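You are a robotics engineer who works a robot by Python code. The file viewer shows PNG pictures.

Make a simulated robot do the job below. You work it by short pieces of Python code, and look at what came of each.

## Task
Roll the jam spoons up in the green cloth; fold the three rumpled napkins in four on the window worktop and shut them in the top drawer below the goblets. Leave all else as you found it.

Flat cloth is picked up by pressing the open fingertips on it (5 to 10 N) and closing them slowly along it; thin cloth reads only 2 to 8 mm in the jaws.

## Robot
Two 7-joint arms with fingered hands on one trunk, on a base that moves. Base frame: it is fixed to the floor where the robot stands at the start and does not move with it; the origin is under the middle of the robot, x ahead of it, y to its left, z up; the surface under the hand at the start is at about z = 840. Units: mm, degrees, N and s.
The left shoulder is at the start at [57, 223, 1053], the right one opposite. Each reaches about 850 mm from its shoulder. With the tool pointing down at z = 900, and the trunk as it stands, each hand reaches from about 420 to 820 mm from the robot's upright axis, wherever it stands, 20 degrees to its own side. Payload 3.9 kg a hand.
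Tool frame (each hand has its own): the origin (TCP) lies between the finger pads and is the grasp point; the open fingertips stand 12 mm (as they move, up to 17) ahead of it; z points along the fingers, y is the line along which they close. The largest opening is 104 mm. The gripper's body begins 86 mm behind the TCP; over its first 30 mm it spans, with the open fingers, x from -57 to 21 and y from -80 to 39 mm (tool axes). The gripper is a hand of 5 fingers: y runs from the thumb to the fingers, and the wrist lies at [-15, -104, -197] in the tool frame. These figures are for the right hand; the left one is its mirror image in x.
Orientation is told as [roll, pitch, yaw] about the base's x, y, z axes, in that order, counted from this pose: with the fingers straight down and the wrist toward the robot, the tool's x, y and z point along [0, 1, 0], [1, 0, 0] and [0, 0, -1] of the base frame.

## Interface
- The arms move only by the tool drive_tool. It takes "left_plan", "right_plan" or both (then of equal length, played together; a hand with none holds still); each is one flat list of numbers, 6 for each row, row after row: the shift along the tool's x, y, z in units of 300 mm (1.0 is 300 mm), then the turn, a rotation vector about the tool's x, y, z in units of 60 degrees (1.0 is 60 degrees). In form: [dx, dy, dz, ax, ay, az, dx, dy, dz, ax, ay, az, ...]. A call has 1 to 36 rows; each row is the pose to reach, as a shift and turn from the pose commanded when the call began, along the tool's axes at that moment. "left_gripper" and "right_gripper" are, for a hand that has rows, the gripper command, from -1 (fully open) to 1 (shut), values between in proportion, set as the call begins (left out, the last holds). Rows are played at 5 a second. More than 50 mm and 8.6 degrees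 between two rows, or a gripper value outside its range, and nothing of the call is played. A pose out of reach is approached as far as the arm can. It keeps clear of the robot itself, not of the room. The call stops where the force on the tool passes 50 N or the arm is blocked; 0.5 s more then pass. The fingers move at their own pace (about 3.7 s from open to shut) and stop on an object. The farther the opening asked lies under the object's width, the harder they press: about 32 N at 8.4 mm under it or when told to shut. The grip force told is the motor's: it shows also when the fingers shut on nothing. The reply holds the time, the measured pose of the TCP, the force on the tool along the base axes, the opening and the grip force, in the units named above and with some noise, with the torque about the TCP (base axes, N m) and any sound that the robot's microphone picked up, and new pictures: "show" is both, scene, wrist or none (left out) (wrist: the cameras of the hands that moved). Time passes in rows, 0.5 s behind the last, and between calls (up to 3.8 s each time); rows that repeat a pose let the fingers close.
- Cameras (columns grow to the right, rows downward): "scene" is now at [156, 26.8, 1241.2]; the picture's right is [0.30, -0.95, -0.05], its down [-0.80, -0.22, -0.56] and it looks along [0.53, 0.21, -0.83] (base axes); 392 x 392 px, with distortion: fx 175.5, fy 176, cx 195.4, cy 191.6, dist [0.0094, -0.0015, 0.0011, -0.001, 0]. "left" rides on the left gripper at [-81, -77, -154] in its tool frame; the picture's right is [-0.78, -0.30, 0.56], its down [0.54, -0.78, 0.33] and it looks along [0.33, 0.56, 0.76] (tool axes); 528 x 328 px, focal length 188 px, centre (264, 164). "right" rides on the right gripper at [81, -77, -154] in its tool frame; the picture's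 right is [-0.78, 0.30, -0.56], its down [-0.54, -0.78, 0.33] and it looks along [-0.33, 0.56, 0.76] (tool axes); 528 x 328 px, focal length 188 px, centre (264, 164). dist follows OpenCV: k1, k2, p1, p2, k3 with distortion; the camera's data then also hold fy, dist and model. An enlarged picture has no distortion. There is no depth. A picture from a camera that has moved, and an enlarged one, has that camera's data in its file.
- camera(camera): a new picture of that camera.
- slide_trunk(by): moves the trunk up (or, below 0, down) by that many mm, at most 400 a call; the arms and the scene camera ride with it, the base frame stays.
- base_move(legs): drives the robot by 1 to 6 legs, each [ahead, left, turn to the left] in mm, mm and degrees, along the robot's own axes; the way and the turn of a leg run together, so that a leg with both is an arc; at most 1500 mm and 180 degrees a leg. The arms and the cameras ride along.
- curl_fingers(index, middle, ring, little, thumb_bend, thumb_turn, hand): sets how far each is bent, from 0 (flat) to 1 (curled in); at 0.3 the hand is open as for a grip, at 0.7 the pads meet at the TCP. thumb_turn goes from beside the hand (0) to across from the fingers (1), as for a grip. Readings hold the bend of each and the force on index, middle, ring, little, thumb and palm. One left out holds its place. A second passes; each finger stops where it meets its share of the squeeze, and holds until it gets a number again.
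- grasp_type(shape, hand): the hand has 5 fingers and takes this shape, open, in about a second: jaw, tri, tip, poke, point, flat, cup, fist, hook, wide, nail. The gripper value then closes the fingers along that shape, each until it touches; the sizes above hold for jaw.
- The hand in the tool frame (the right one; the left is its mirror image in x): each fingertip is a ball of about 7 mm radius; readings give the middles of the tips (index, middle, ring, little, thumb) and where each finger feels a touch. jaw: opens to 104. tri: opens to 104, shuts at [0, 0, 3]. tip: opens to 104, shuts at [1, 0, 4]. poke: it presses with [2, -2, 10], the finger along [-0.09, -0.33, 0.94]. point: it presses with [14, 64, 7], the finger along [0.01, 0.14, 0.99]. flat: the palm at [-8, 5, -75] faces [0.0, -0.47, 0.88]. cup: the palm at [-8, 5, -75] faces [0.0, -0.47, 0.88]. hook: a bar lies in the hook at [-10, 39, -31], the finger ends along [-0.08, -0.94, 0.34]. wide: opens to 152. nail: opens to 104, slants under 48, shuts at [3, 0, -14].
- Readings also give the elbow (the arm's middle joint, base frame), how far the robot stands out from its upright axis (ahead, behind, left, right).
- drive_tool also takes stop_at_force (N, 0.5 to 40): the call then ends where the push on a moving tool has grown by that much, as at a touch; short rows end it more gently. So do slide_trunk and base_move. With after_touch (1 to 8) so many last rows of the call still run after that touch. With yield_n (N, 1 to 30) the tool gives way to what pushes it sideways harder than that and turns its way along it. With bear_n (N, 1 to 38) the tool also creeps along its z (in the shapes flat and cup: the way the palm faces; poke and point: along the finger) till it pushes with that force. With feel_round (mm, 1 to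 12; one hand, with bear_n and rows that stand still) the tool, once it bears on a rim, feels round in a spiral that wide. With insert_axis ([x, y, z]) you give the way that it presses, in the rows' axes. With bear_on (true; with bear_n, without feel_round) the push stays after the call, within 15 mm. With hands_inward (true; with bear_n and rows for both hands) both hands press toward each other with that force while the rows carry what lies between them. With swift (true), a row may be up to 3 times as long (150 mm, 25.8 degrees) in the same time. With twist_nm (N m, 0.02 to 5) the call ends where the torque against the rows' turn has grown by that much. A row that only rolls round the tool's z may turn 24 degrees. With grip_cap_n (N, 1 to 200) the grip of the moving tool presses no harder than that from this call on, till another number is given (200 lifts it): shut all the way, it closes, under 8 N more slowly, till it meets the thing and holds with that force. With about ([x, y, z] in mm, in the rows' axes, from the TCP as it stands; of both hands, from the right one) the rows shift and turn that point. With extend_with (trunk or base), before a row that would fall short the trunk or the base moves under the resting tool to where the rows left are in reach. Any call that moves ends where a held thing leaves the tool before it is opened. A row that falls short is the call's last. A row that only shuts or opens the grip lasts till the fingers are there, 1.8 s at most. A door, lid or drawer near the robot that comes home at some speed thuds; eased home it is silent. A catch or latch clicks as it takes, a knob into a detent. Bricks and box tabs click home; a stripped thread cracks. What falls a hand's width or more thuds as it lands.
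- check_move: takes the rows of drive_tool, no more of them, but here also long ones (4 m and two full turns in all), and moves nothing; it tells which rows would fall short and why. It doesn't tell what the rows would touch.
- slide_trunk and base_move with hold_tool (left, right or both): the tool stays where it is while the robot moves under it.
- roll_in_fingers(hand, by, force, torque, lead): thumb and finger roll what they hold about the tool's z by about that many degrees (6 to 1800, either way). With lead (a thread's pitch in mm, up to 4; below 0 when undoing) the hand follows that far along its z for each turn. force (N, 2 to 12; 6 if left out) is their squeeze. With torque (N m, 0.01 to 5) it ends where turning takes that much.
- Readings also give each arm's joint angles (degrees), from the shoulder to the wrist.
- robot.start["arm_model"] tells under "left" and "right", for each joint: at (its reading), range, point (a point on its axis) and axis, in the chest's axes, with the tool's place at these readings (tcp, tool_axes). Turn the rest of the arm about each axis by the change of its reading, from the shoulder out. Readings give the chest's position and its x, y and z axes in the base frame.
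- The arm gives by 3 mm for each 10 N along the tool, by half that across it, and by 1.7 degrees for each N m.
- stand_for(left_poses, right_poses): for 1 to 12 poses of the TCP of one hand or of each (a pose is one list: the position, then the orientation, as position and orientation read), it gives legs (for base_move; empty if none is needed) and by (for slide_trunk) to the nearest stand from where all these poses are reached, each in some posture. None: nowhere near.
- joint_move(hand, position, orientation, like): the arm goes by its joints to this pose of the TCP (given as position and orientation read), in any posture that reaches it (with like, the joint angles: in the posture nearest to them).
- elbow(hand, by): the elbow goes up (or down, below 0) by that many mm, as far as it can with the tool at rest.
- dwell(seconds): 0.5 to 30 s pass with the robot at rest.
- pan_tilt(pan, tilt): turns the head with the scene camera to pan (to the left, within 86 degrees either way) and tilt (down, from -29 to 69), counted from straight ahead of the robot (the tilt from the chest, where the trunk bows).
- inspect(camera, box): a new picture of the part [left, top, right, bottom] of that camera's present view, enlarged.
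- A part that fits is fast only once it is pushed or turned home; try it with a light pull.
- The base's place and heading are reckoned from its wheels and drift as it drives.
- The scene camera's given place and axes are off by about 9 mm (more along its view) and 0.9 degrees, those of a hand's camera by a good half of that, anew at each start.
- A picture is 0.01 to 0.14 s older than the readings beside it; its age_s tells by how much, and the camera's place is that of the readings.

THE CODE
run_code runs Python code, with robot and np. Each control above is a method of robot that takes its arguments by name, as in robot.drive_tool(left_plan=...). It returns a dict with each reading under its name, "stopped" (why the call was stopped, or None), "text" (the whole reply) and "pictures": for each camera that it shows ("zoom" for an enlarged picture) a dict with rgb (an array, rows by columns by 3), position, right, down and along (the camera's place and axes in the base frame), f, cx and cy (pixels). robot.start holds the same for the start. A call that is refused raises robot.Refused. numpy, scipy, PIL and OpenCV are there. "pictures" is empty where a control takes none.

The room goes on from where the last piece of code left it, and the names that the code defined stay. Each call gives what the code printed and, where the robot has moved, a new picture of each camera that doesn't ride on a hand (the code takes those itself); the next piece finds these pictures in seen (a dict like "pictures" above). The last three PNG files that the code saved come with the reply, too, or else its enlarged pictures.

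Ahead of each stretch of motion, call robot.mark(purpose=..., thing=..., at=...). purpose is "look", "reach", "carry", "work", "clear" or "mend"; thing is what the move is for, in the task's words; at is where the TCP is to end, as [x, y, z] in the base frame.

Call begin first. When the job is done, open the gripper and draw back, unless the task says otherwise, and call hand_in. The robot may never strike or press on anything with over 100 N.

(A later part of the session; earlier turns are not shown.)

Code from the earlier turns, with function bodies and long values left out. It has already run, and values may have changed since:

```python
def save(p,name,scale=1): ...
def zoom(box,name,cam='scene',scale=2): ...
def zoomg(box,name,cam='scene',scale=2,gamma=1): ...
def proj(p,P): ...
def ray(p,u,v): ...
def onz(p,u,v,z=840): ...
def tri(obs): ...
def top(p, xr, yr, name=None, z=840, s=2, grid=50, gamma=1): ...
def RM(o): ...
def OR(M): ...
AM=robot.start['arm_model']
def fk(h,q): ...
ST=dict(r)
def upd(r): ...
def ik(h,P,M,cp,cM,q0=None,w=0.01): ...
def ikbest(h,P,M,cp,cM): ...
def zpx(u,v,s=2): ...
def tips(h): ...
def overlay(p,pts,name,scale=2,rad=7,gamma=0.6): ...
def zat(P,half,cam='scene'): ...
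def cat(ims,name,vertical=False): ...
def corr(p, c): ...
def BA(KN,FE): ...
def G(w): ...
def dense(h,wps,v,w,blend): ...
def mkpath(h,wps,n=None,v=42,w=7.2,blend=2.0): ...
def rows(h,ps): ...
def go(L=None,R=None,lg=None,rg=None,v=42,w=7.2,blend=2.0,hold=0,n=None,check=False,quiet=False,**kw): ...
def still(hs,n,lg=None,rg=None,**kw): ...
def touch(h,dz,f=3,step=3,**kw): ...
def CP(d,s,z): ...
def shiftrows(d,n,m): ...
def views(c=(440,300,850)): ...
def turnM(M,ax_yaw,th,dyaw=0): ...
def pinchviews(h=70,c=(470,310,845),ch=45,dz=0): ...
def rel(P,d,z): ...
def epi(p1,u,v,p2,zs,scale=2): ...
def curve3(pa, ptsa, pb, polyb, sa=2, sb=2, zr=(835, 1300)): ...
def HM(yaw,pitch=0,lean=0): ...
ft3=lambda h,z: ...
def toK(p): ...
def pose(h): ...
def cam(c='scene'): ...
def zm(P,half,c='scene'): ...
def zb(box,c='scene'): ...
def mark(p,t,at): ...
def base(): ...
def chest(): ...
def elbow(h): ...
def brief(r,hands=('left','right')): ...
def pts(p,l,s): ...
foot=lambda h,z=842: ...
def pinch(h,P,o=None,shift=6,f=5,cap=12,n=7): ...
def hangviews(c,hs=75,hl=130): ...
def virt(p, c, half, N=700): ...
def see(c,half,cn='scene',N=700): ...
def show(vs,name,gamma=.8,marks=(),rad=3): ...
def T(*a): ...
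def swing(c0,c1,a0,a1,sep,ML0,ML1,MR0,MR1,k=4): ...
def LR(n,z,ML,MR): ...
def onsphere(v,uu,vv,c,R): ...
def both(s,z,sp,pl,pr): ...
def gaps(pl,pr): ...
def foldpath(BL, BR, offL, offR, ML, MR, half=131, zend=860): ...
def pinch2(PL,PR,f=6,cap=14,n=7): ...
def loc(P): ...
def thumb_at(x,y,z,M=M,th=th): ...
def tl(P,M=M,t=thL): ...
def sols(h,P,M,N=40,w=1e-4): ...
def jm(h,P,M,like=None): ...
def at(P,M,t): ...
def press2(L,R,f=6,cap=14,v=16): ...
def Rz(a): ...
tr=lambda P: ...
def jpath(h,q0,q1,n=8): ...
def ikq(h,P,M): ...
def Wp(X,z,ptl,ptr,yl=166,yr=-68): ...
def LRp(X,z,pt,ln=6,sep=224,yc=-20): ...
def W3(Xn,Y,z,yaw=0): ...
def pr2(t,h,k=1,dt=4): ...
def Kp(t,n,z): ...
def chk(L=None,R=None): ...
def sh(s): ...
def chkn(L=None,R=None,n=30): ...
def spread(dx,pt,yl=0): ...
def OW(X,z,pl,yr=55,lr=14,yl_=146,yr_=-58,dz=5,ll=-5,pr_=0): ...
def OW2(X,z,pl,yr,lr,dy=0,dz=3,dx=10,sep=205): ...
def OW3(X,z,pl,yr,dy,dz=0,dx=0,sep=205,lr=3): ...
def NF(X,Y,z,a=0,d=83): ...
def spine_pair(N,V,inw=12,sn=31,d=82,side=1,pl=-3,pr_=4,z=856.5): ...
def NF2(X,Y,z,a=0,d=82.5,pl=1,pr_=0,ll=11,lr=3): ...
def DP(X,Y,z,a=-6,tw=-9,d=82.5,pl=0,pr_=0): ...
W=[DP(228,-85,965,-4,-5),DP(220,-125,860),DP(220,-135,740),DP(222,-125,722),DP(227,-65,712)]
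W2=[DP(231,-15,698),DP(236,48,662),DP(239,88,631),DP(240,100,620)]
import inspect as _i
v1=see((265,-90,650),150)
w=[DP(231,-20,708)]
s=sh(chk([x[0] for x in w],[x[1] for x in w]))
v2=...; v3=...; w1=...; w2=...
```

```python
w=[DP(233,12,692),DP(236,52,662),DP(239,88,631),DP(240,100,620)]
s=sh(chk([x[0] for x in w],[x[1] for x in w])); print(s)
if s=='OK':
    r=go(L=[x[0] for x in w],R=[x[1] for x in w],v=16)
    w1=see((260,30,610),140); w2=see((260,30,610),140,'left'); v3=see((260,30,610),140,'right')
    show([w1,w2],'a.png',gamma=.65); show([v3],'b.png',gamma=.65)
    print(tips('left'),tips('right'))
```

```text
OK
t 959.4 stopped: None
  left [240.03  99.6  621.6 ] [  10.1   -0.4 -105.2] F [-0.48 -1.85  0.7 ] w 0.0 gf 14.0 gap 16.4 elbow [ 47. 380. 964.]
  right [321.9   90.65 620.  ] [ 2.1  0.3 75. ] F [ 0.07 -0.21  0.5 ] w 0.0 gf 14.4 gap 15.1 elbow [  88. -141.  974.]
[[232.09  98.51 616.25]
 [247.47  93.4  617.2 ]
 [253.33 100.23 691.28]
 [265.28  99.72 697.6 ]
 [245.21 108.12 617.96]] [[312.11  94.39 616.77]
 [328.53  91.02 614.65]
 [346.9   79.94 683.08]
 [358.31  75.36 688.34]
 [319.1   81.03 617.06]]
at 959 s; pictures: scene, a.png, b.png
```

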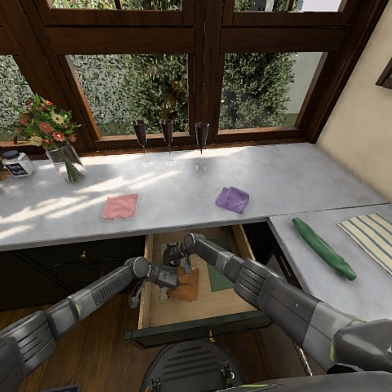

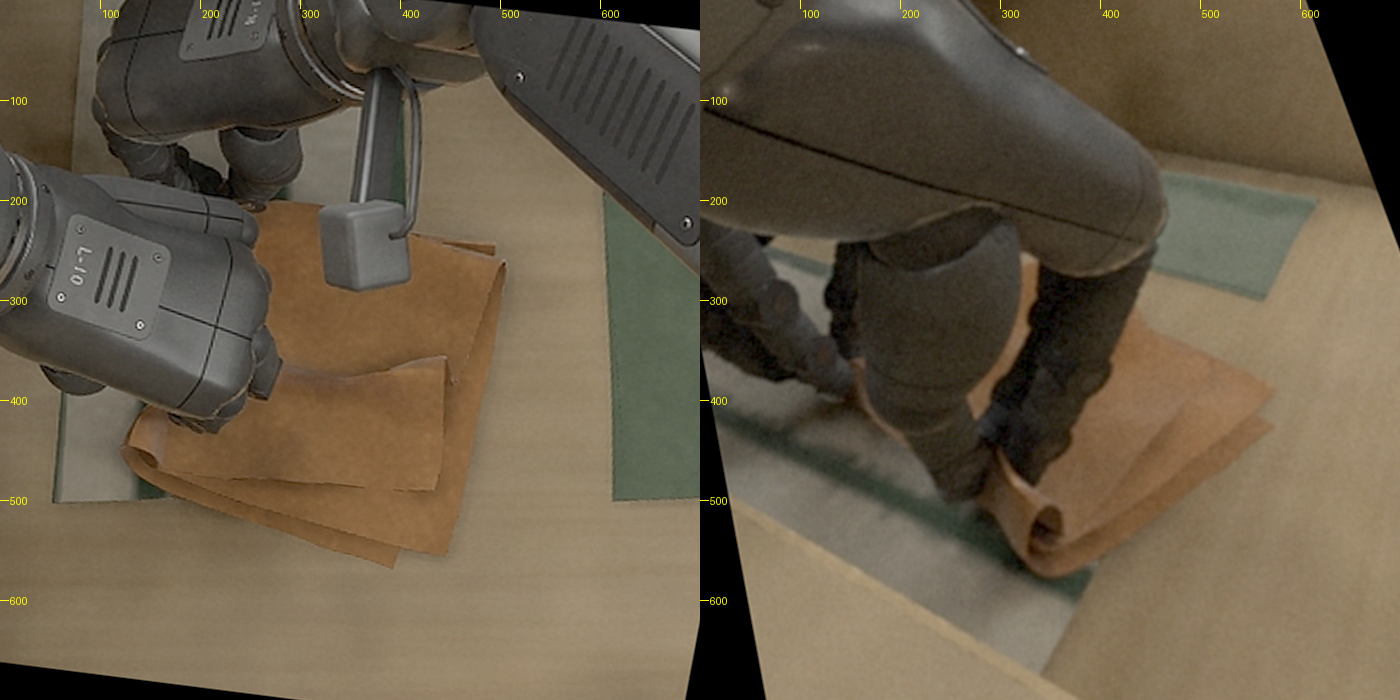

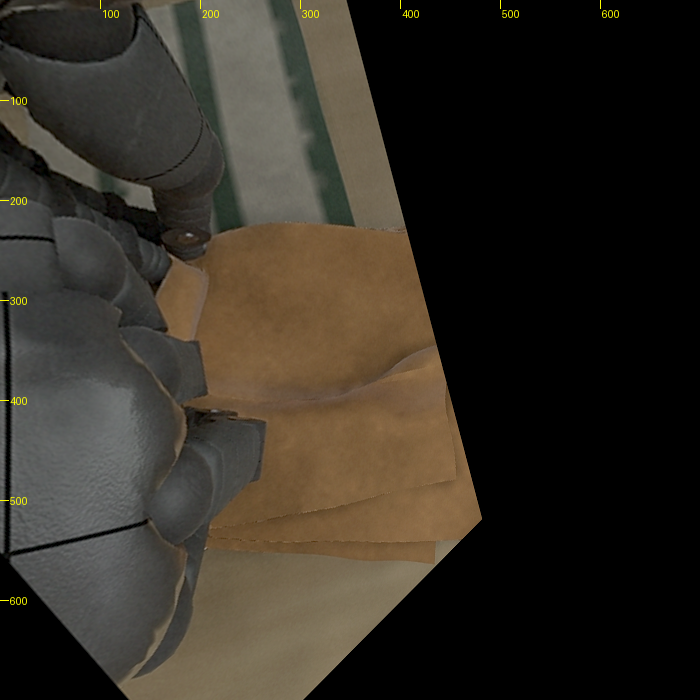

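```python
print(pose('left')[0],pose('right')[0],base(),ST.get('t') if isinstance(ST,dict) else None)
rel=[DP(241,109,619)]
up=[DP(242,112,650),DP(242,105,720),DP(245,80,900,-3,-3)]
print(sh(chk([x[0] for x in rel+up],[x[1] for x in rel+up])))
p=cam('scene')
w1=see((260,30,610),140)
for uv in [(393,568),(447,556),(436,491),(505,261),(495,245),(445,356),(122,452)]:
    print(uv,onz(w1,*uv,603) if False else None)
```

```text
[240.03  99.6  621.6 ] [321.9   90.65 620.  ] [-136.02   50.21   -0.1 ] 959.4
OK
(393, 568) None
(447, 556) None
(436, 491) None
(505, 261) None
(495, 245) None
(445, 356) None
(122, 452) None
at 959 s; pictures: scene, 2415_zoom.png
```

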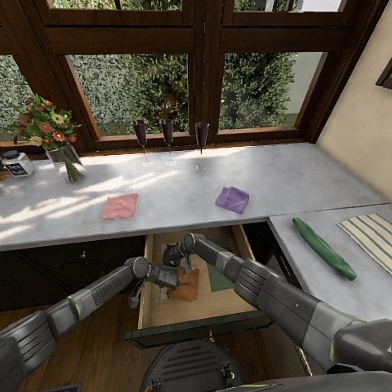

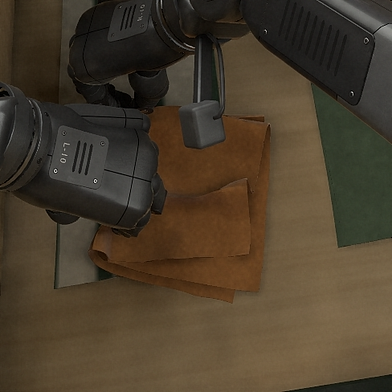

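```python
print(pose('left')[0],pose('right')[0],ST.get('t'))
if pose('left')[0][2]<630:
    mark('clear','orange napkin in the top drawer',(242,105,722))
    r=go(L=[x[0] for x in rel],R=[x[1] for x in rel],lg=G(18),rg=G(18),n=5)
    u1=[DP(242,112,650),DP(242,105,715)]
    r=go(L=[x[0] for x in u1],R=[x[1] for x in u1],v=20)
w1=see((260,40,610),140); w2=see((260,40,610),140,'left'); v3=see((260,40,610),140,'right')
show([w1,w2],'a.png',gamma=.65); show([v3],'b.png',gamma=.65)
```

```text
[240.03  99.6  621.6 ] [321.9   90.65 620.  ] 959.4
t 960.7 stopped: None
  left [240.76 108.69 620.6 ] [   9.9    0.  -104.7] F [-0.45 -1.65  0.8 ] w 17.3 gf 0.1 gap 34.8 elbow [ 46. 385. 965.]
  right [322.86 100.61 618.7 ] [ 2.2 -0.1 75. ] F [ 0.37 -0.26  0.2 ] w 19.2 gf 0.1 gap 34.3 elbow [  99. -135.  984.]
t 962.5 stopped: None
  left [241.91 104.18 717.6 ] [   9.9    0.  -105.2] F [-0.36 -1.77  0.7 ] w 17.3 gf 0.0 gap 34.8 elbow [ 58. 430. 999.]
  right [324.24  96.27 715.3 ] [ 2.1 -0.1 75. ] F [ 0.25 -0.34  0.1 ] w 19.2 gf 0.0 gap 34.3 elbow [ 121. -221. 1009.]
at 963 s; pictures: scene, a.png, b.png
```

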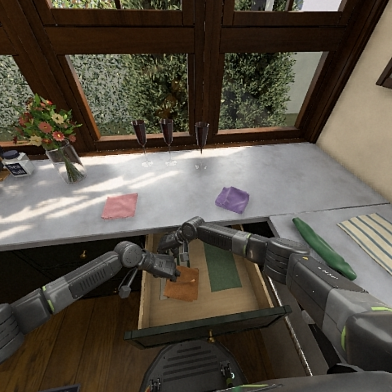

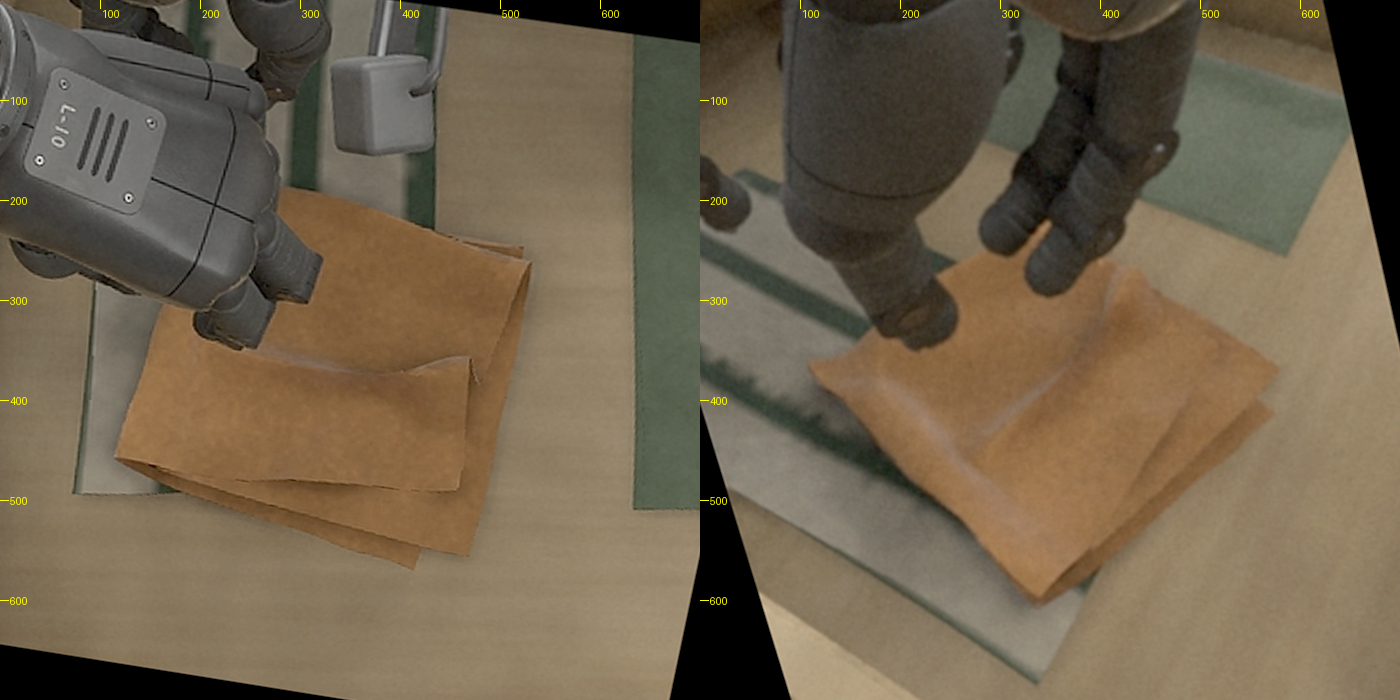

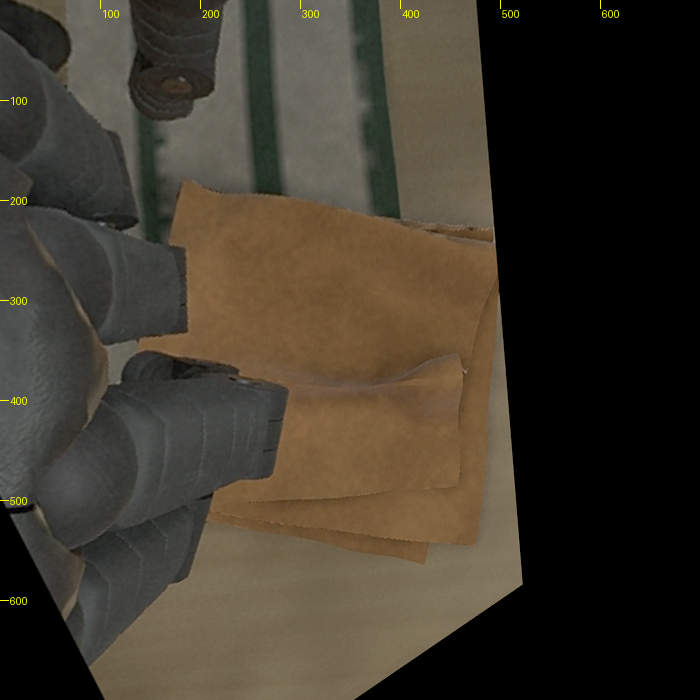

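```python
pts={'top':((460,490),(459,486)),'mid':((469,556),(476,545)),'bot':((415,570),(424,563)),'pleat':((468,357),(462,355))}
for k,(a,b) in pts.items(): print(k,T((w1,*a),(v3,*b)),onz(w1,*a,600))
print('N',T((w1,115,458),(w2,338,604)),onz(w1,115,458,600))
print('V',T((v3,185,180),(w2,108,362)))
print('far',onz(w1,530,263,602),onz(w1,523,247,600))
print('mid',T((w1,469,556),(w2,579,369)),'bot',T((w1,415,570),(w2,574,413)))
print(tips('left'),tips('right'))
z1=see((230,-10,603),70); z2=see((230,-10,603),70,'left')
show([z1,z2],'a.png',gamma=.65)
```

```text
top (array([202.32,  -0.84, 606.05]), array([3.7, 3.7])) [205.2   -4.67 600.  ]
mid (array([177.54,  -5.12, 599.79]), array([3.2, 3.2])) [178.33  -8.19 600.  ]
bot (array([172.26,  16.19, 598.43]), array([3.4, 3.4])) [172.32  12.88 600.  ]
pleat (array([253.05,  -4.85, 619.36]), array([2.3, 2.3])) [261.35  -7.89 600.  ]
N (array([211.51, 131.47, 610.34]), array([1.2, 1.2])) [216.05 132.46 600.  ]
V (array([333.67,  97.7 , 617.84]), array([0.4, 0.4]))
far [302.16 -33.25 602.  ] [310.09 -30.6  600.  ]
mid (array([178.75,  -8.25, 597.14]), array([0.4, 0.4])) bot (array([172.94,  12.9 , 595.99]), array([0.5, 0.5]))
[[229.87  90.77 711.72]
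 [247.94  86.07 714.67]
 [258.49 106.83 776.51]
 [268.69 105.82 785.48]
 [246.89 120.96 714.73]] [[319.54 114.1  711.36]
 [336.81 109.78 710.91]
 [348.32  82.57 769.44]
 [360.29  78.01 775.88]
 [318.79  79.82 712.3 ]]
at 963 s; pictures: a.png
```

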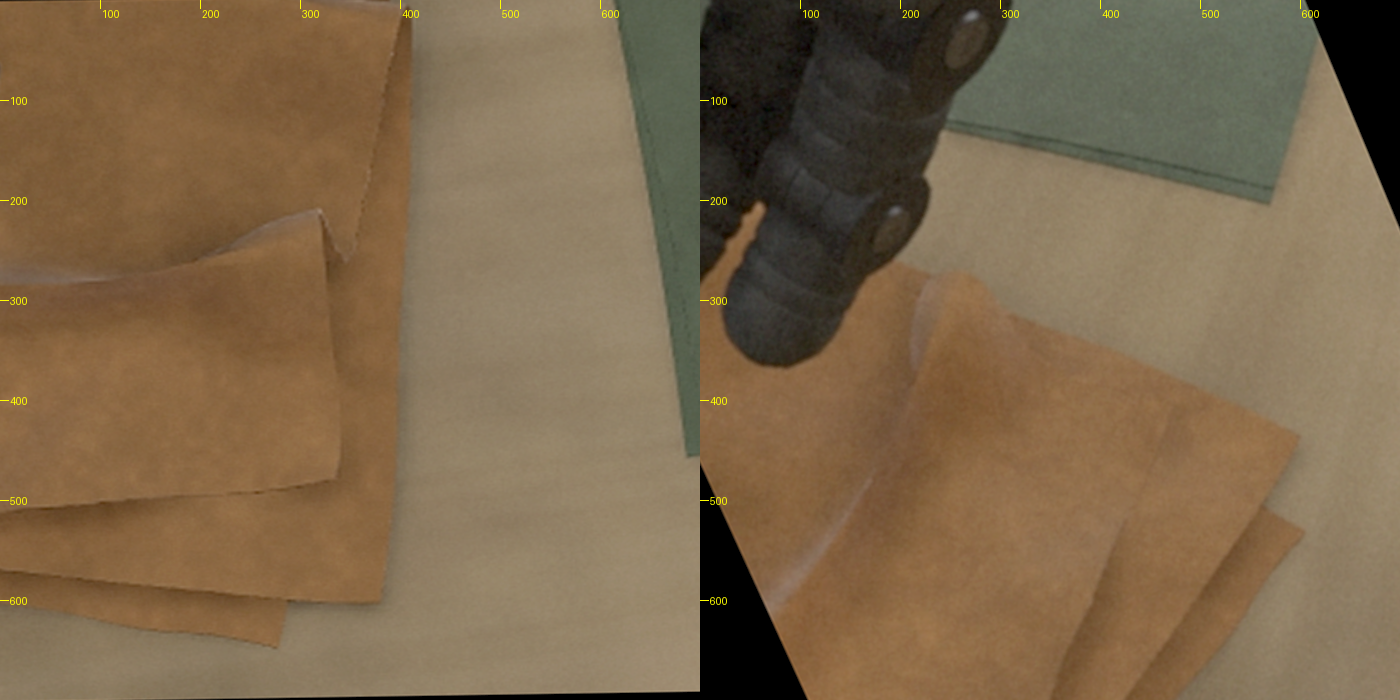

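```python
ML=HM(-103,0,10); MR=HM(75,0,2)
L=[(np.array([226,38,660.]),ML),(np.array([226,30,640.]),ML),(np.array([226,30,620.]),ML)]
R=[(np.array([305,8,660.]),MR),(np.array([303,-2,640.]),MR),(np.array([303,-2,619.]),MR)]
s=sh(chk(L,R)); print(s)
if s=='OK':
    mark('work','smooth the orange napkin in the drawer',(206,29,617))
    r=go(L=L,R=R,v=22)
    r=still(['left','right'],3,bear_n=2.5)
    print(tips('left'),tips('right'))
    print([l for l in r['text'].split('\n') if 'touch' in l or 'forces' in l])
    z1=see((240,20,603),110); z2=see((240,20,603),110,'left')
    show([z1,z2],'a.png',gamma=.65)
```

```text
OK
t 965.5 stopped: None
  left [226.23  29.47 619.5 ] [   9.9    0.  -103. ] F [-0.56 -1.74  0.9 ] w 17.3 gf 0.0 gap 34.8 elbow [ 53. 340. 954.]
  right [303.27  -1.92 618.7 ] [ 2.2 -0.2 75. ] F [ 0.37 -0.26  0.5 ] w 19.2 gf 0.0 gap 34.3 elbow [  80. -247.  976.]
t 966.4 stopped: None
  left [226.77  29.69 618.3 ] [   9.9    0.  -103. ] F [-0.55 -1.64  0.8 ] w 17.3 gf 0.0 gap 34.8 elbow [ 53. 339. 954.]
  right [303.03  -2.19 616.4 ] [ 2.2 -0.1 75. ] F [ 0.25 -0.34  0.8 ] w 19.2 gf 0.0 gap 34.3 elbow [  80. -246.  975.]
[[215.25  15.83 612.42]
 [233.48  11.82 615.37]
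 [243.23  32.97 677.21]
 [253.46  32.36 686.18]
 [231.1   46.65 615.43]] [[298.33  15.64 612.48]
 [315.59  11.33 611.99]
 [327.2  -15.91 670.5 ]
 [339.18 -20.48 676.91]
 [297.57 -18.63 613.41]]
['left_finger forces: [0.0, 0.0, 0.0, 0.0, 0.1, 0.1]', 'right_finger forces: [0.0, 0.0, 0.1, 0.1, 0.0, 0.0]']
at 966 s; pictures: scene, a.png
```

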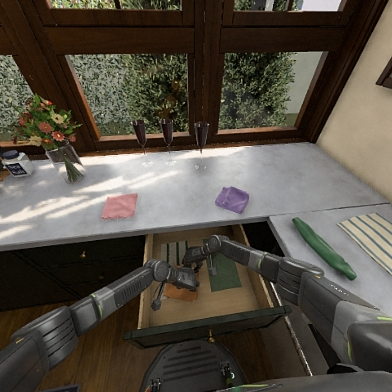

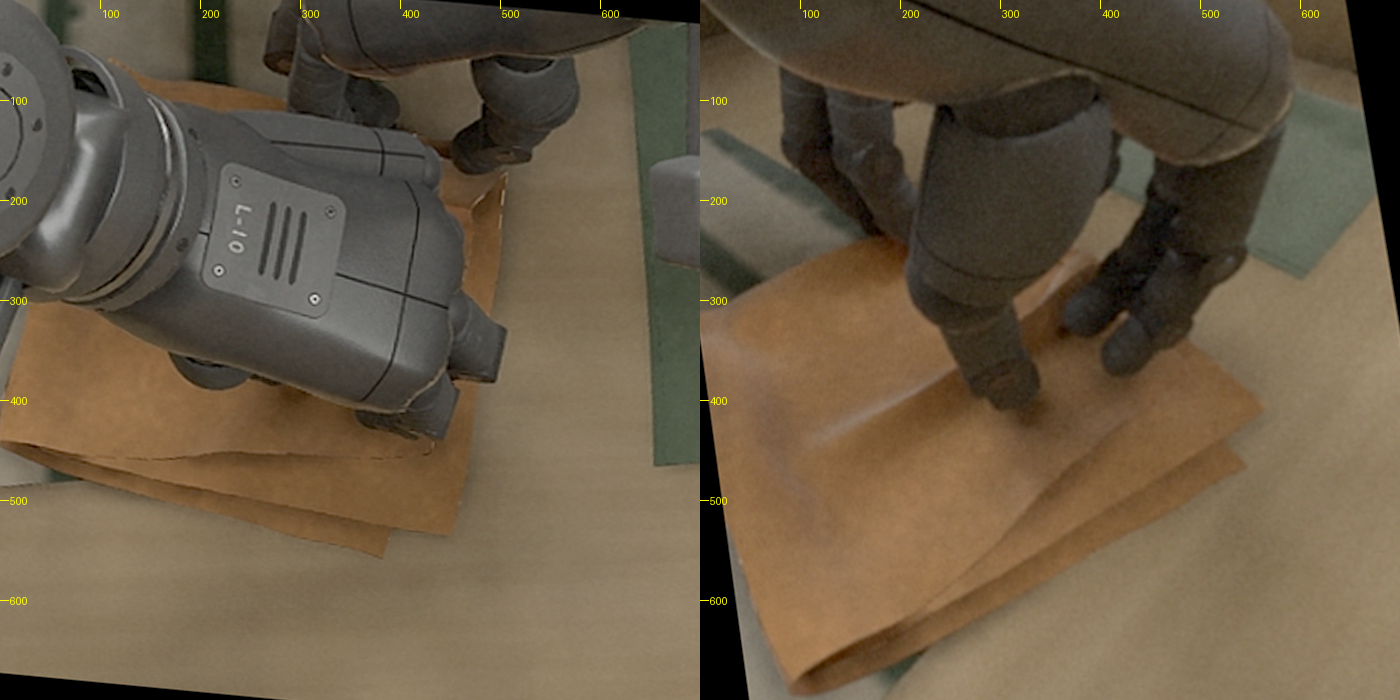

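```python
L=[(np.array([226,30,614.5]),ML)]; R=[(np.array([303,-2,612.]),MR)]
r=go(L=L,R=R,n=3)
print([l for l in r['text'].split('\n') if 'touch' in l or 'forces' in l])
L=[(np.array([205,29.5,614.]),HM(-112,0,10))]
s=sh(chk(L,None)); print(s)
if s=='OK' and max(ST['left_finger_forces'] if 'left_finger_forces' in ST else [0])<4:
    r=go(L=L,n=7)
    print([l for l in r['text'].split('\n') if 'touch' in l or 'forces' in l])
z1=see((240,20,603),110); z2=see((240,20,603),110,'left')
show([z1,z2],'a.png',gamma=.65)
```

```text
t 967.5 stopped: None
  left [225.7   29.95 614.9 ] [   9.9    0.  -103. ] F [-0.45 -1.65  1.  ] w 17.3 gf 0.1 gap 34.8 elbow [ 52. 338. 953.]
  right [302.61  -1.62 612.1 ] [ 1.7 -0.2 75. ] F [ 0.14 -0.42  0.9 ] w 18.4 gf 0.1 gap 32.9 elbow [  78. -243.  973.]
['left_finger forces: [0.1, 0.0, 0.0, 0.0, 0.0, 0.0]', 'right_finger forces: [0.0, 0.1, 0.0, 0.0, 0.0, 0.0]']
OK
t 969.5 stopped: None
  left [204.85  29.79 614.2 ] [  10.2    0.1 -111.9] F [-0.25 -1.68  0.9 ] w 17.8 gf 0.2 gap 34.8 elbow [ 51. 339. 953.]
['left_finger forces: [0.1, 0.0, 0.0, 0.0, 0.0, 0.1]', 'right_finger forces: [0.0, 0.0, 0.0, 0.1, 0.0, 0.1]']
at 970 s; pictures: scene, a.png
```

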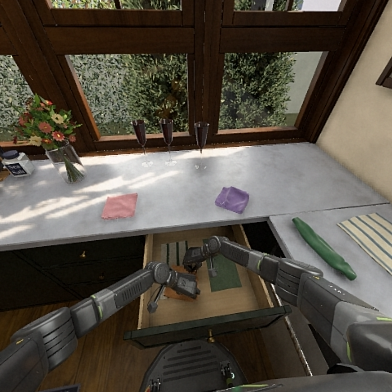

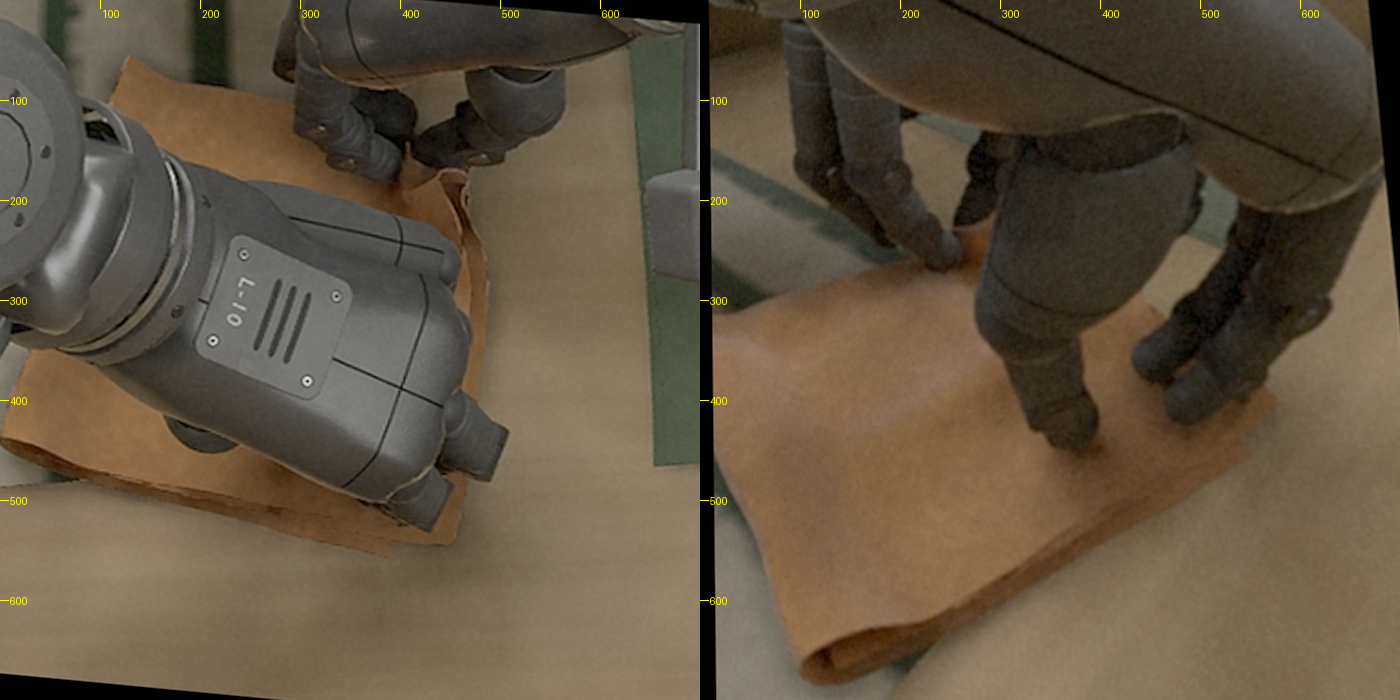

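```python
print(r['text'])
print(tips('right'))
z3=see((300,-5,606),60,'right'); z1=see((300,-5,606),60)
show([z1,z3],'a.png',gamma=.65)
```

```text
t: 969.5
left_position: [-59.4, 198.3, 614.2]
left_orientation: [10.2, 0.1, -13.5]
left_wrist_force: [1.7, 0.0, 0.9]
left_wrist_torque: [-0.01, 0.27, -0.01]
left_width: 17.8
left_finger_force: 0.2
left_shape: tri
left_bend: [0.63, 0.63, 0.95, 0.96, 0.63, 1.0]
left_finger forces: [0.1, 0.0, 0.0, 0.0, 0.0, 0.1]
left_fingertips: [[-9.0, 16.1, 4.4], [9.9, 15.9, 4.7], [25.2, -6.9, -55.4], [36.7, -8.6, -62.5], [-0.1, -17.5, 2.9]]
left_joint angles: [32.7, 14.9, -74.1, 64.0, 78.3, -44.1, -86.7]
left_elbow: [-343.0, 1.0, 953.0]
right_position: [-42.5, 299.7, 611.9]
right_orientation: [1.7, -0.2, 173.4]
right_wrist_force: [0.2, 0.4, 0.3]
right_wrist_torque: [-0.05, -0.03, 0.05]
right_width: 15.9
right_finger_force: 5.4
right_shape: tri
right_bend: [0.68, 0.69, 0.97, 0.98, 0.65, 1.0]
right_finger forces: [0.0, 0.0, 0.0, 0.1, 0.0, 0.1]
right_fingertips: [[7.9, 12.4, 2.9], [-8.9, 9.8, 1.8], [-25.1, -6.1, -58.7], [-36.2, -8.2, -63.7], [0.4, -7.0, -0.1]]
right_joint angles: [38.3, 15.8, -70.3, 48.4, 89.8, -37.9, -67.6]
right_elbow: [229.0, 113.0, 973.0]
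left joints allow a turn about the tool's z of: [100.0, -80.0]
trunk travel left (down, up): [-337.0, 54.0]
robot x, y, heading: [-29.8, -141.9, 98.3]
stands out: [510.0, 340.0, 360.0, 370.0]
chest position: [-26.0, -167.6, 1222.5]
chest axes: [[-0.1476, 0.989, -0.0131], [-0.989, -0.1476, 0.0002], [-0.0018, 0.013, 0.9999]]
head pan, tilt: [-8.1, 42.1]
[[298.19  12.32 609.28]
 [313.77   5.45 609.87]
 [326.98 -14.77 669.81]
 [337.29 -19.72 674.47]
 [300.5   -8.4  611.99]]
at 970 s; pictures: a.png
```

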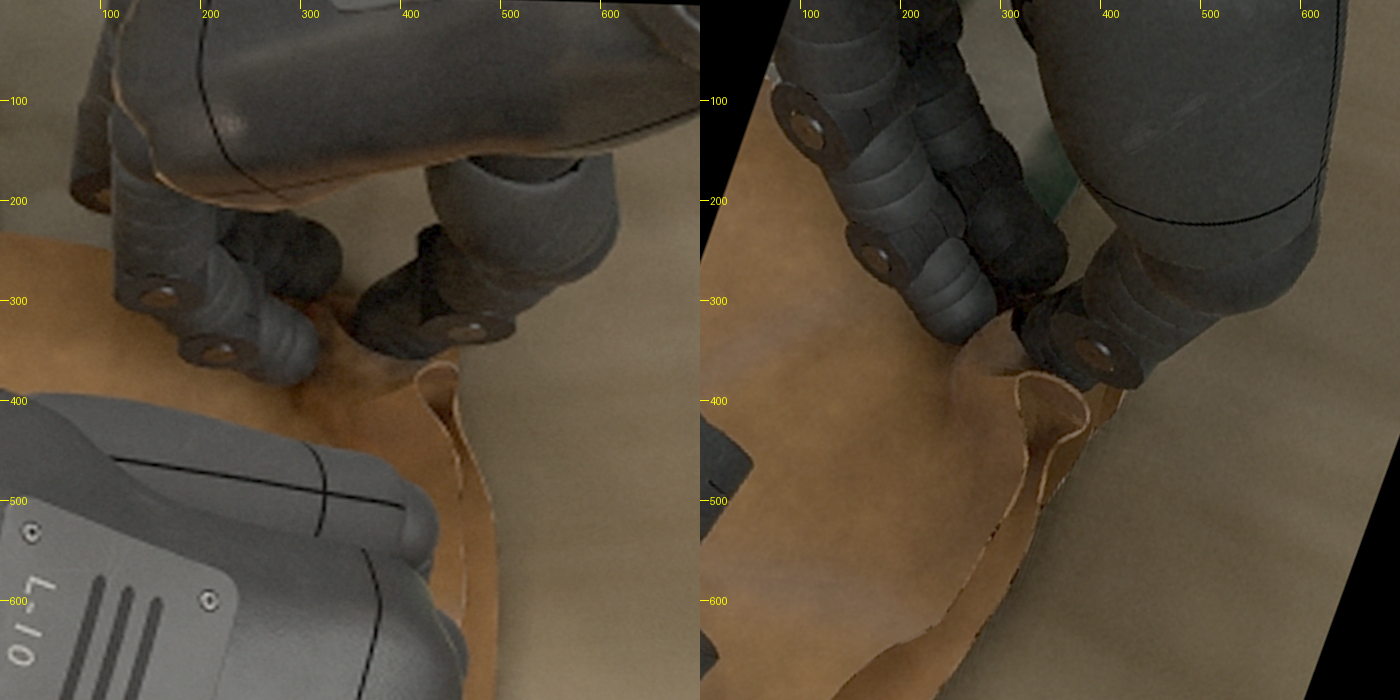

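```python
mark('clear','orange napkin in the top drawer',(222,20,720))
Pl,Ml=pose('left'); Pr,Mr=pose('right')
r=go(L=[(Pl+[0,0,8],Ml)],R=[(Pr+[0,0,1],Mr)],rg=G(24),n=4)
print(tips('right'))
L=[(np.array([208,29,660.]),Ml),(np.array([222,20,720.]),HM(-108,0,10))]; R=[(Pr+[0,0,45],Mr),(np.array([308,-12,718.]),HM(72,0,2))]
s=sh(chk(L,R)); print(s)
if s=='OK' and np.linalg.norm(tips('right')[0]-tips('right')[4])>30:
    r=go(L=L,R=R,v=22)
w1=see((260,40,610),140); w2=see((260,40,610),140,'left'); v3=see((260,40,610),140,'right')
show([w1,w2],'a.png',gamma=.65); show([v3],'b.png',gamma=.65)
```

```text
t 971.0 stopped: None
  left [204.69  29.41 621.5 ] [  10.2    0.2 -111.9] F [-0.45 -1.65  0.6 ] w 17.8 gf 0.1 gap 34.8 elbow [ 52. 344. 954.]
  right [303.29  -1.82 612.9 ] [ 1.7 -0.2 75. ] F [ 0.35 -0.36  0.2 ] w 24.6 gf 0.1 gap 39.7 elbow [  78. -243.  973.]
[[299.7   18.82 609.63]
 [316.97  14.92 608.9 ]
 [327.64 -15.27 666.6 ]
 [337.75 -19.77 673.97]
 [298.1  -20.82 609.73]]
OK
t 973.1 stopped: None
  left [222.68  20.49 720.6 ] [  10.1    0.2 -108.1] F [-0.53 -1.54  0.5 ] w 17.8 gf 0.0 gap 34.8 elbow [ 73. 374. 980.]
  right [307.95 -11.31 718.2 ] [ 1.9  0.2 71.8] F [ 0.17 -0.23  0.1 ] w 24.6 gf 0.0 gap 39.7 elbow [  88. -314. 1015.]
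at 973 s; pictures: scene, a.png, b.png
```

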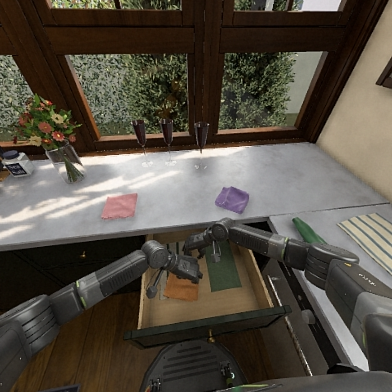

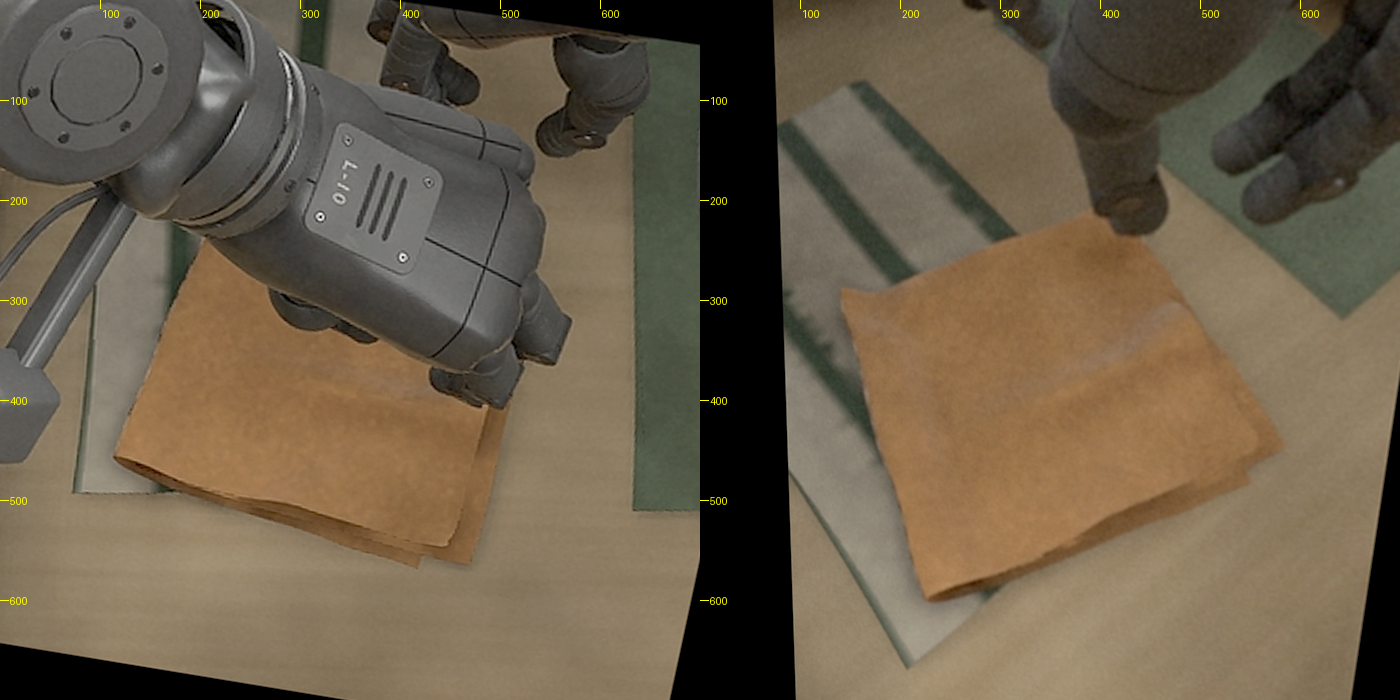

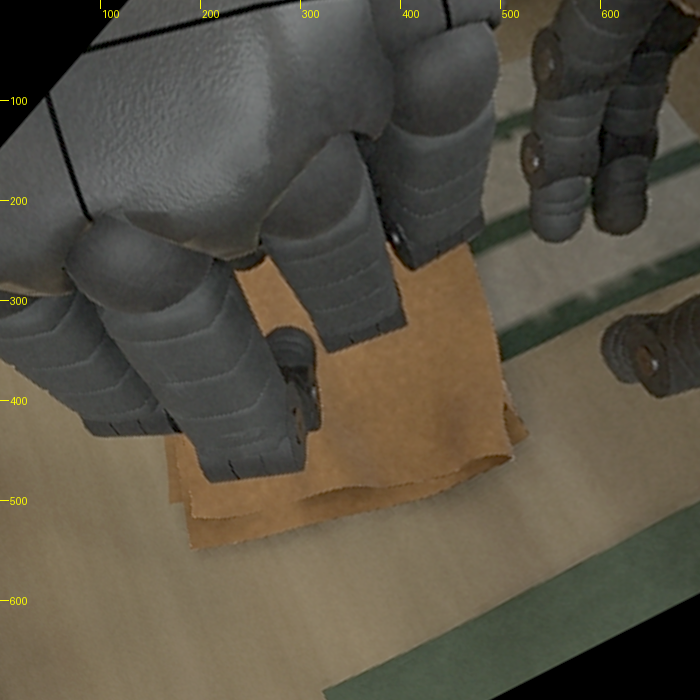

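```python
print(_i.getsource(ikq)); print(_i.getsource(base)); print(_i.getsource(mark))
vp=see((500,-225,845),130); vr=see((530,290,845),130)
show([vp,vr],'a.png')
top(vp,(380,630),(-350,-100),'b.png',z=845,s=3)
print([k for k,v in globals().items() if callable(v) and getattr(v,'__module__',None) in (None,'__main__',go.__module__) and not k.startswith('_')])
```

```text
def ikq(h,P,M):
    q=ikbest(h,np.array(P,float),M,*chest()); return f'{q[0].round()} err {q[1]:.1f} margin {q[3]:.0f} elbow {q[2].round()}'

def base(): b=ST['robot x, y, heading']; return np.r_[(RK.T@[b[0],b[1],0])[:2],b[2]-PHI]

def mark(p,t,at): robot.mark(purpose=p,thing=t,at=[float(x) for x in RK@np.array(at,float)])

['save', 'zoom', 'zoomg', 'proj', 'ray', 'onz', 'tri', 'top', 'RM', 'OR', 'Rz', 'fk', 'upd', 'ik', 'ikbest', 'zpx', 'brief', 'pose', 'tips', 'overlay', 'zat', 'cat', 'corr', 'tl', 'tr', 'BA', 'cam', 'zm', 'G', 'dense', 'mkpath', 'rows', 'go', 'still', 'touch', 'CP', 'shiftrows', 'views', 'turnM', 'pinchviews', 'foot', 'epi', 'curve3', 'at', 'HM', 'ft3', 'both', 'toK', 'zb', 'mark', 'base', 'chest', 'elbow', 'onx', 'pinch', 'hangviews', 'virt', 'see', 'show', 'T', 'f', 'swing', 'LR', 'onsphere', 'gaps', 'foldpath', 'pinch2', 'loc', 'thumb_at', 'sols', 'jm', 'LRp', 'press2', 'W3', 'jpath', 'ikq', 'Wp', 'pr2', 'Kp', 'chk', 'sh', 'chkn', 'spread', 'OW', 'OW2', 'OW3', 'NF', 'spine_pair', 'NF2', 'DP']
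at 973 s; pictures: a.png, b.png
```

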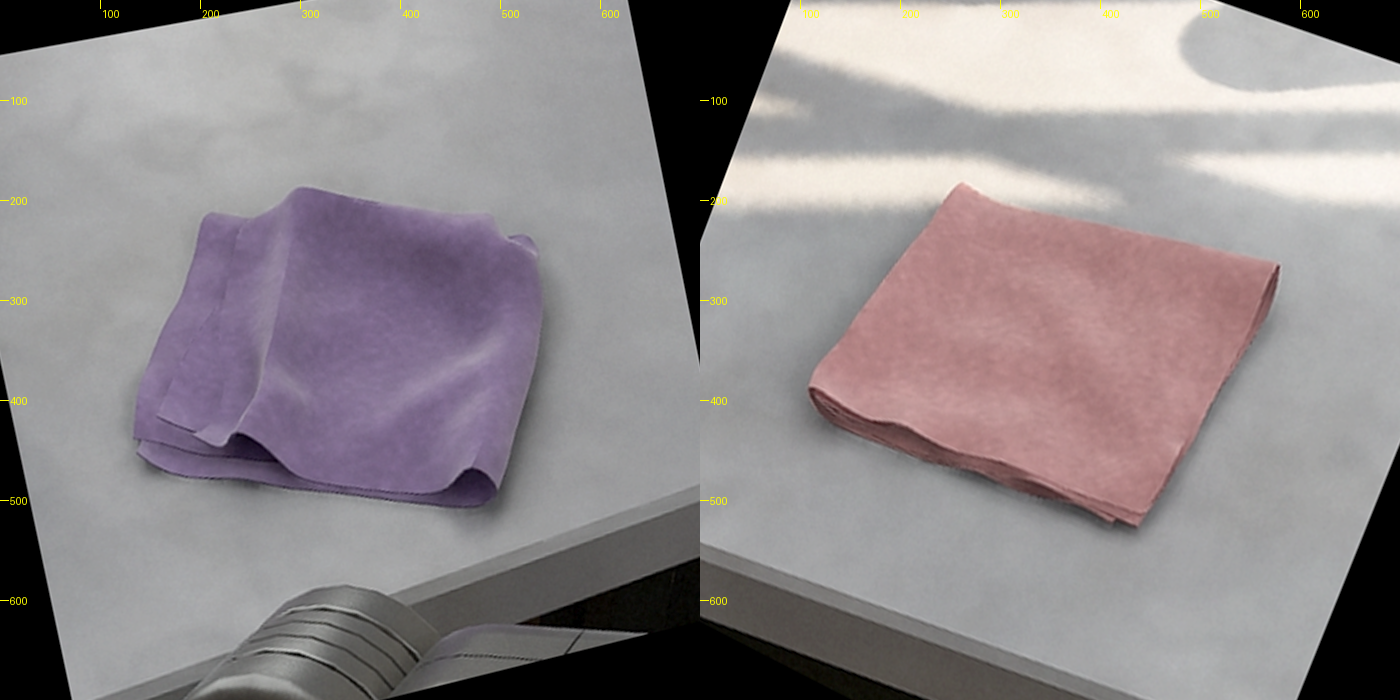

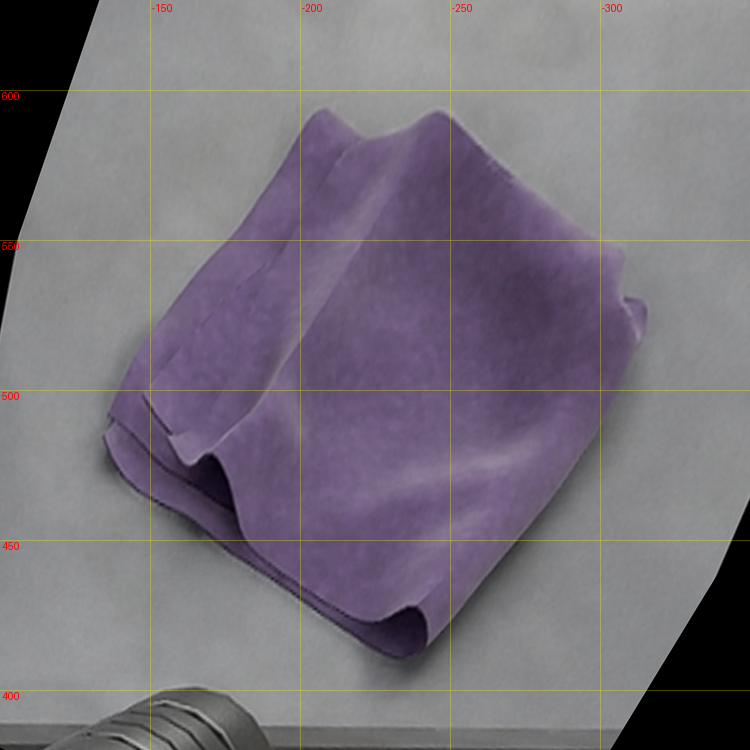

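```python
Lp,Rp,a,ln=spine_pair((413,-241),(526,-317),inw=12,sn=30,d=82,side=1,pl=1,pr_=0)
print(Lp[0],Rp[0],a,ln)
C0,A0=chest(); b0=base()
def ikat(h,P,M,b,dz=0):
    Rr=Rz(b[2]-b0[2]); C=np.r_[b[0],b[1],0]+Rr@(C0-np.r_[b0[0],b0[1],0])+[0,0,dz]
    q=ikbest(h,np.array(P,float),M,C,Rr@A0)
    return f'{q[0].round()} err {q[1]:.1f} margin {q[3]:.0f} elbow {q[2].round()}'
for b in [(0,0,0),(10,0,0),(0,0,-12),(-20,0,-15),(-40,20,-20)]:
    print(b); print('  L',ikat('left',*Lp,b)); print('  R',ikat('right',*Rp,b))
```

```text
[ 431.2 -267.7  857.5] [ 499.24 -313.46  856.5 ] -33.9234502658317 136.1800279042415
(0, 0, 0)
  L [ 70. -21. -90.  37. 106. -55. -81.] err 11.6 margin 2 elbow [ 292.   88. 1118.]
  R [ 48.  55. -55.  78.  97. -58. -49.] err 0.0 margin 57 elbow [ 170. -482. 1096.]
(10, 0, 0)
  L [ 70. -21. -90.  39. 104. -56. -79.] err 7.8 margin 2 elbow [ 301.   88. 1116.]
  R [ 45.  56. -51.  80.  96. -59. -47.] err 0.0 margin 56 elbow [ 170. -486. 1090.]
(0, 0, -12)
  L [ 66.  -7. -77.  50.  90. -59. -70.] err 0.0 margin 16 elbow [ 334.   98. 1090.]
  R [ 67.  39. -79.  63. 108. -56. -56.] err 0.0 margin 56 elbow [ 169. -458. 1119.]
(-20, 0, -15)
  L [ 66.  -4. -75.  48.  90. -60. -72.] err 0.0 margin 19 elbow [ 325.   94. 1091.]
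  R [ 66.  28. -71.  50. 103. -63. -61.] err 0.0 margin 48 elbow [ 163. -423. 1104.]
(-40, 20, -20)
  L [ 67.  -3. -72.  42.  90. -60. -74.] err 0.0 margin 20 elbow [ 317.   88. 1095.]
  R [ 71.   7. -54.  14.  91. -72. -80.] err 0.1 margin 12 elbow [ 182. -321. 1124.]
at 973 s; pictures: none, as the robot has not moved
```

```python
Lp,Rp,a,ln=spine_pair((413,-241),(526,-317),inw=12,sn=30,d=82,side=-1,pl=1,pr_=0)
print(Lp[0],Rp[0],a,ln); print(AM['left']['range'])
for b in [(-20,0,-15),(-35,0,-15),(-40,0,-20)]:
    print('==',b); print('  L',ikat('left',*Lp,b)); print('  R',ikat('right',*Rp,b))
    for aa in (-10,0):
      for (X,Y,z) in [(245,35,860),(245,35,730),(240,-170,620)]:
        l,rr=NF2(X,Y,z,aa)
        print('   ',aa,(X,Y,z),'L',ikat('left',*l,b),'\n                        R',ikat('right',*rr,b))
```

```text
[ 444.59 -247.79  857.5 ] [ 512.63 -293.55  856.5 ] -33.9234502658317 136.1800279042415
[[-66.0, 170.0], [-23.0, 147.0], [-147.0, 147.0], [2.0, 144.0], [-164.0, 164.0], [-115.0, 115.0], [-172.0, 172.0]]
== (-20, 0, -15)
  L [ 65.  -2. -74.  49.  90. -61. -74.] err 0.0 margin 21 elbow [ 330.  109. 1089.]
  R [ 62.  22. -57.  47.  90. -68. -59.] err 0.0 margin 45 elbow [ 174. -396. 1083.]
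    -10 (245, 35, 860) L [ 29.  56. -64. 139.  47. -56. -15.] err 0.0 margin 5 elbow [ 214.  440. 1054.] 
                        R [ 57.  14. -80.  96.  72. -60. -20.] err 0.0 margin 37 elbow [ 179. -348. 1045.]
    -10 (245, 35, 730) L [ 12.  48. -61. 119.  40. -43. -31.] err 0.0 margin 25 elbow [162. 423. 998.] 
                        R [ 41.  10. -76.  78.  66. -53. -38.] err 0.0 margin 33 elbow [ 134. -309.  977.]
    -10 (240, -170, 620) L [ 22.   9. -74.  75.  30. -37. -27.] err 0.0 margin 32 elbow [178. 214. 921.] 
                        R [ 35.  23. -67.  58.  90. -52. -82.] err 0.0 margin 46 elbow [  80. -372.  970.]
    0 (245, 35, 860) L [ 27.  55. -65. 141.  35. -59.  -1.] err 0.0 margin 3 elbow [ 209.  438. 1047.] 
                        R [ 59.  10. -81.  90.  80. -62. -32.] err 0.0 margin 33 elbow [ 194. -328. 1053.]
    0 (245, 35, 730) L [ 10.  48. -62. 120.  27. -44. -14.] err 0.0 margin 24 elbow [154. 424. 995.] 
                        R [ 44.   5. -78.  72.  74. -56. -50.] err 0.0 margin 28 elbow [ 152. -289.  987.]
    0 (240, -170, 620) L [ 20.   9. -74.  77.  16. -38.  -8.] err 0.0 margin 32 elbow [168. 214. 917.] 
                        R [ 37.  19. -69.  53.  91. -57. -91.] err 0.0 margin 42 elbow [ 101. -353.  973.]
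== (-35, 0, -15)
  L [ 66.  -4. -73.  43.  92. -62. -78.] err 0.0 margin 19 elbow [ 314.   98. 1094.]
  R [ 64.  18. -55.  39.  89. -69. -63.] err 0.0 margin 37 elbow [ 175. -377. 1089.]
    -10 (245, 35, 860) L [ 31.  56. -64. 136.  50. -56. -18.] err 0.0 margin 8 elbow [ 204.  439. 1057.] 
                        R [ 58.  13. -79.  93.  74. -60. -22.] err 0.0 margin 36 elbow [ 170. -342. 1049.]
    -10 (245, 35, 730) L [ 16.  49. -63. 117.  43. -42. -31.] err 0.0 margin 27 elbow [ 160.  421. 1004.] 
                        R [ 43.   8. -76.  75.  69. -53. -40.] err 0.0 margin 31 elbow [ 128. -303.  983.]
    -10 (240, -170, 620) L [ 24.   9. -73.  73.  33. -36. -29.] err 0.0 margin 32 elbow [171. 211. 925.] 
                        R [ 37.  21. -68.  54.  91. -53. -85.] err 0.0 margin 44 elbow [  79. -362.  973.]
    0 (245, 35, 860) L [ 29.  56. -64. 139.  39. -58.  -3.] err 0.0 margin 5 elbow [ 199.  438. 1051.] 
                        R [ 59.   9. -80.  86.  82. -62. -35.] err 0.0 margin 32 elbow [ 184. -321. 1056.]
    0 (245, 35, 730) L [ 12.  48. -62. 119.  30. -43. -16.] err 0.0 margin 25 elbow [146. 422. 997.] 
                        R [ 45.   4. -78.  68.  76. -56. -53.] err 0.0 margin 27 elbow [ 145. -281.  992.]
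    0 (240, -170, 620) L [ 22.   9. -74.  75.  19. -37. -10.] err 0.0 margin 32 elbow [162. 212. 920.] 
                        R [ 39.  16. -69.  48.  92. -58. -93.] err 0.0 margin 39 elbow [  99. -341.  976.]
== (-40, 0, -20)
  L [ 65.   4. -70.  51.  89. -62. -73.] err 0.0 margin 27 elbow [ 329.  109. 1085.]
  R [ 70.   3. -50.  15.  86. -70. -76.] err 0.1 margin 13 elbow [ 189. -322. 1121.]
    -10 (245, 35, 860) L [ 26.  61. -60. 139.  47. -53. -14.] err 0.0 margin 5 elbow [ 219.  441. 1072.] 
                        R [ 59.   7. -81.  87.  77. -60. -27.] err 0.0 margin 30 elbow [ 152. -330. 1053.]
    -10 (245, 35, 730) L [ 15.  53. -65. 119.  38. -38. -24.] err 0.0 margin 25 elbow [ 189.  423. 1022.] 
                        R [ 45.   2. -78.  69.  72. -54. -45.] err 0.0 margin 25 elbow [ 115. -287.  989.]
    -10 (240, -170, 620) L [ 22.  13. -71.  76.  30. -36. -25.] err 0.0 margin 36 elbow [183. 213. 924.] 
                        R [ 39.  13. -68.  45.  91. -56. -89.] err 0.0 margin 36 elbow [  74. -336.  975.]
    0 (245, 35, 860) L [ 24.  60. -61. 141.  36. -56.   1.] err 0.0 margin 3 elbow [ 214.  439. 1064.] 
                        R [ 61.   3. -82.  80.  85. -63. -40.] err 0.0 margin 26 elbow [ 166. -308. 1061.]
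    0 (245, 35, 730) L [ 10.  52. -61. 121.  25. -41.  -8.] err 0.0 margin 23 elbow [ 172.  424. 1012.] 
                        R [ 47.  -2. -80.  61.  79. -57. -58.] err 0.0 margin 21 elbow [ 132. -263.  999.]
    0 (240, -170, 620) L [ 21.  12. -71.  78.  16. -37.  -6.] err 0.0 margin 35 elbow [175. 214. 920.] 
                        R [ 43.   8. -71.  37.  94. -61. -99.] err 0.0 margin 31 elbow [  98. -313.  983.]
at 973 s; pictures: none, as the robot has not moved
```

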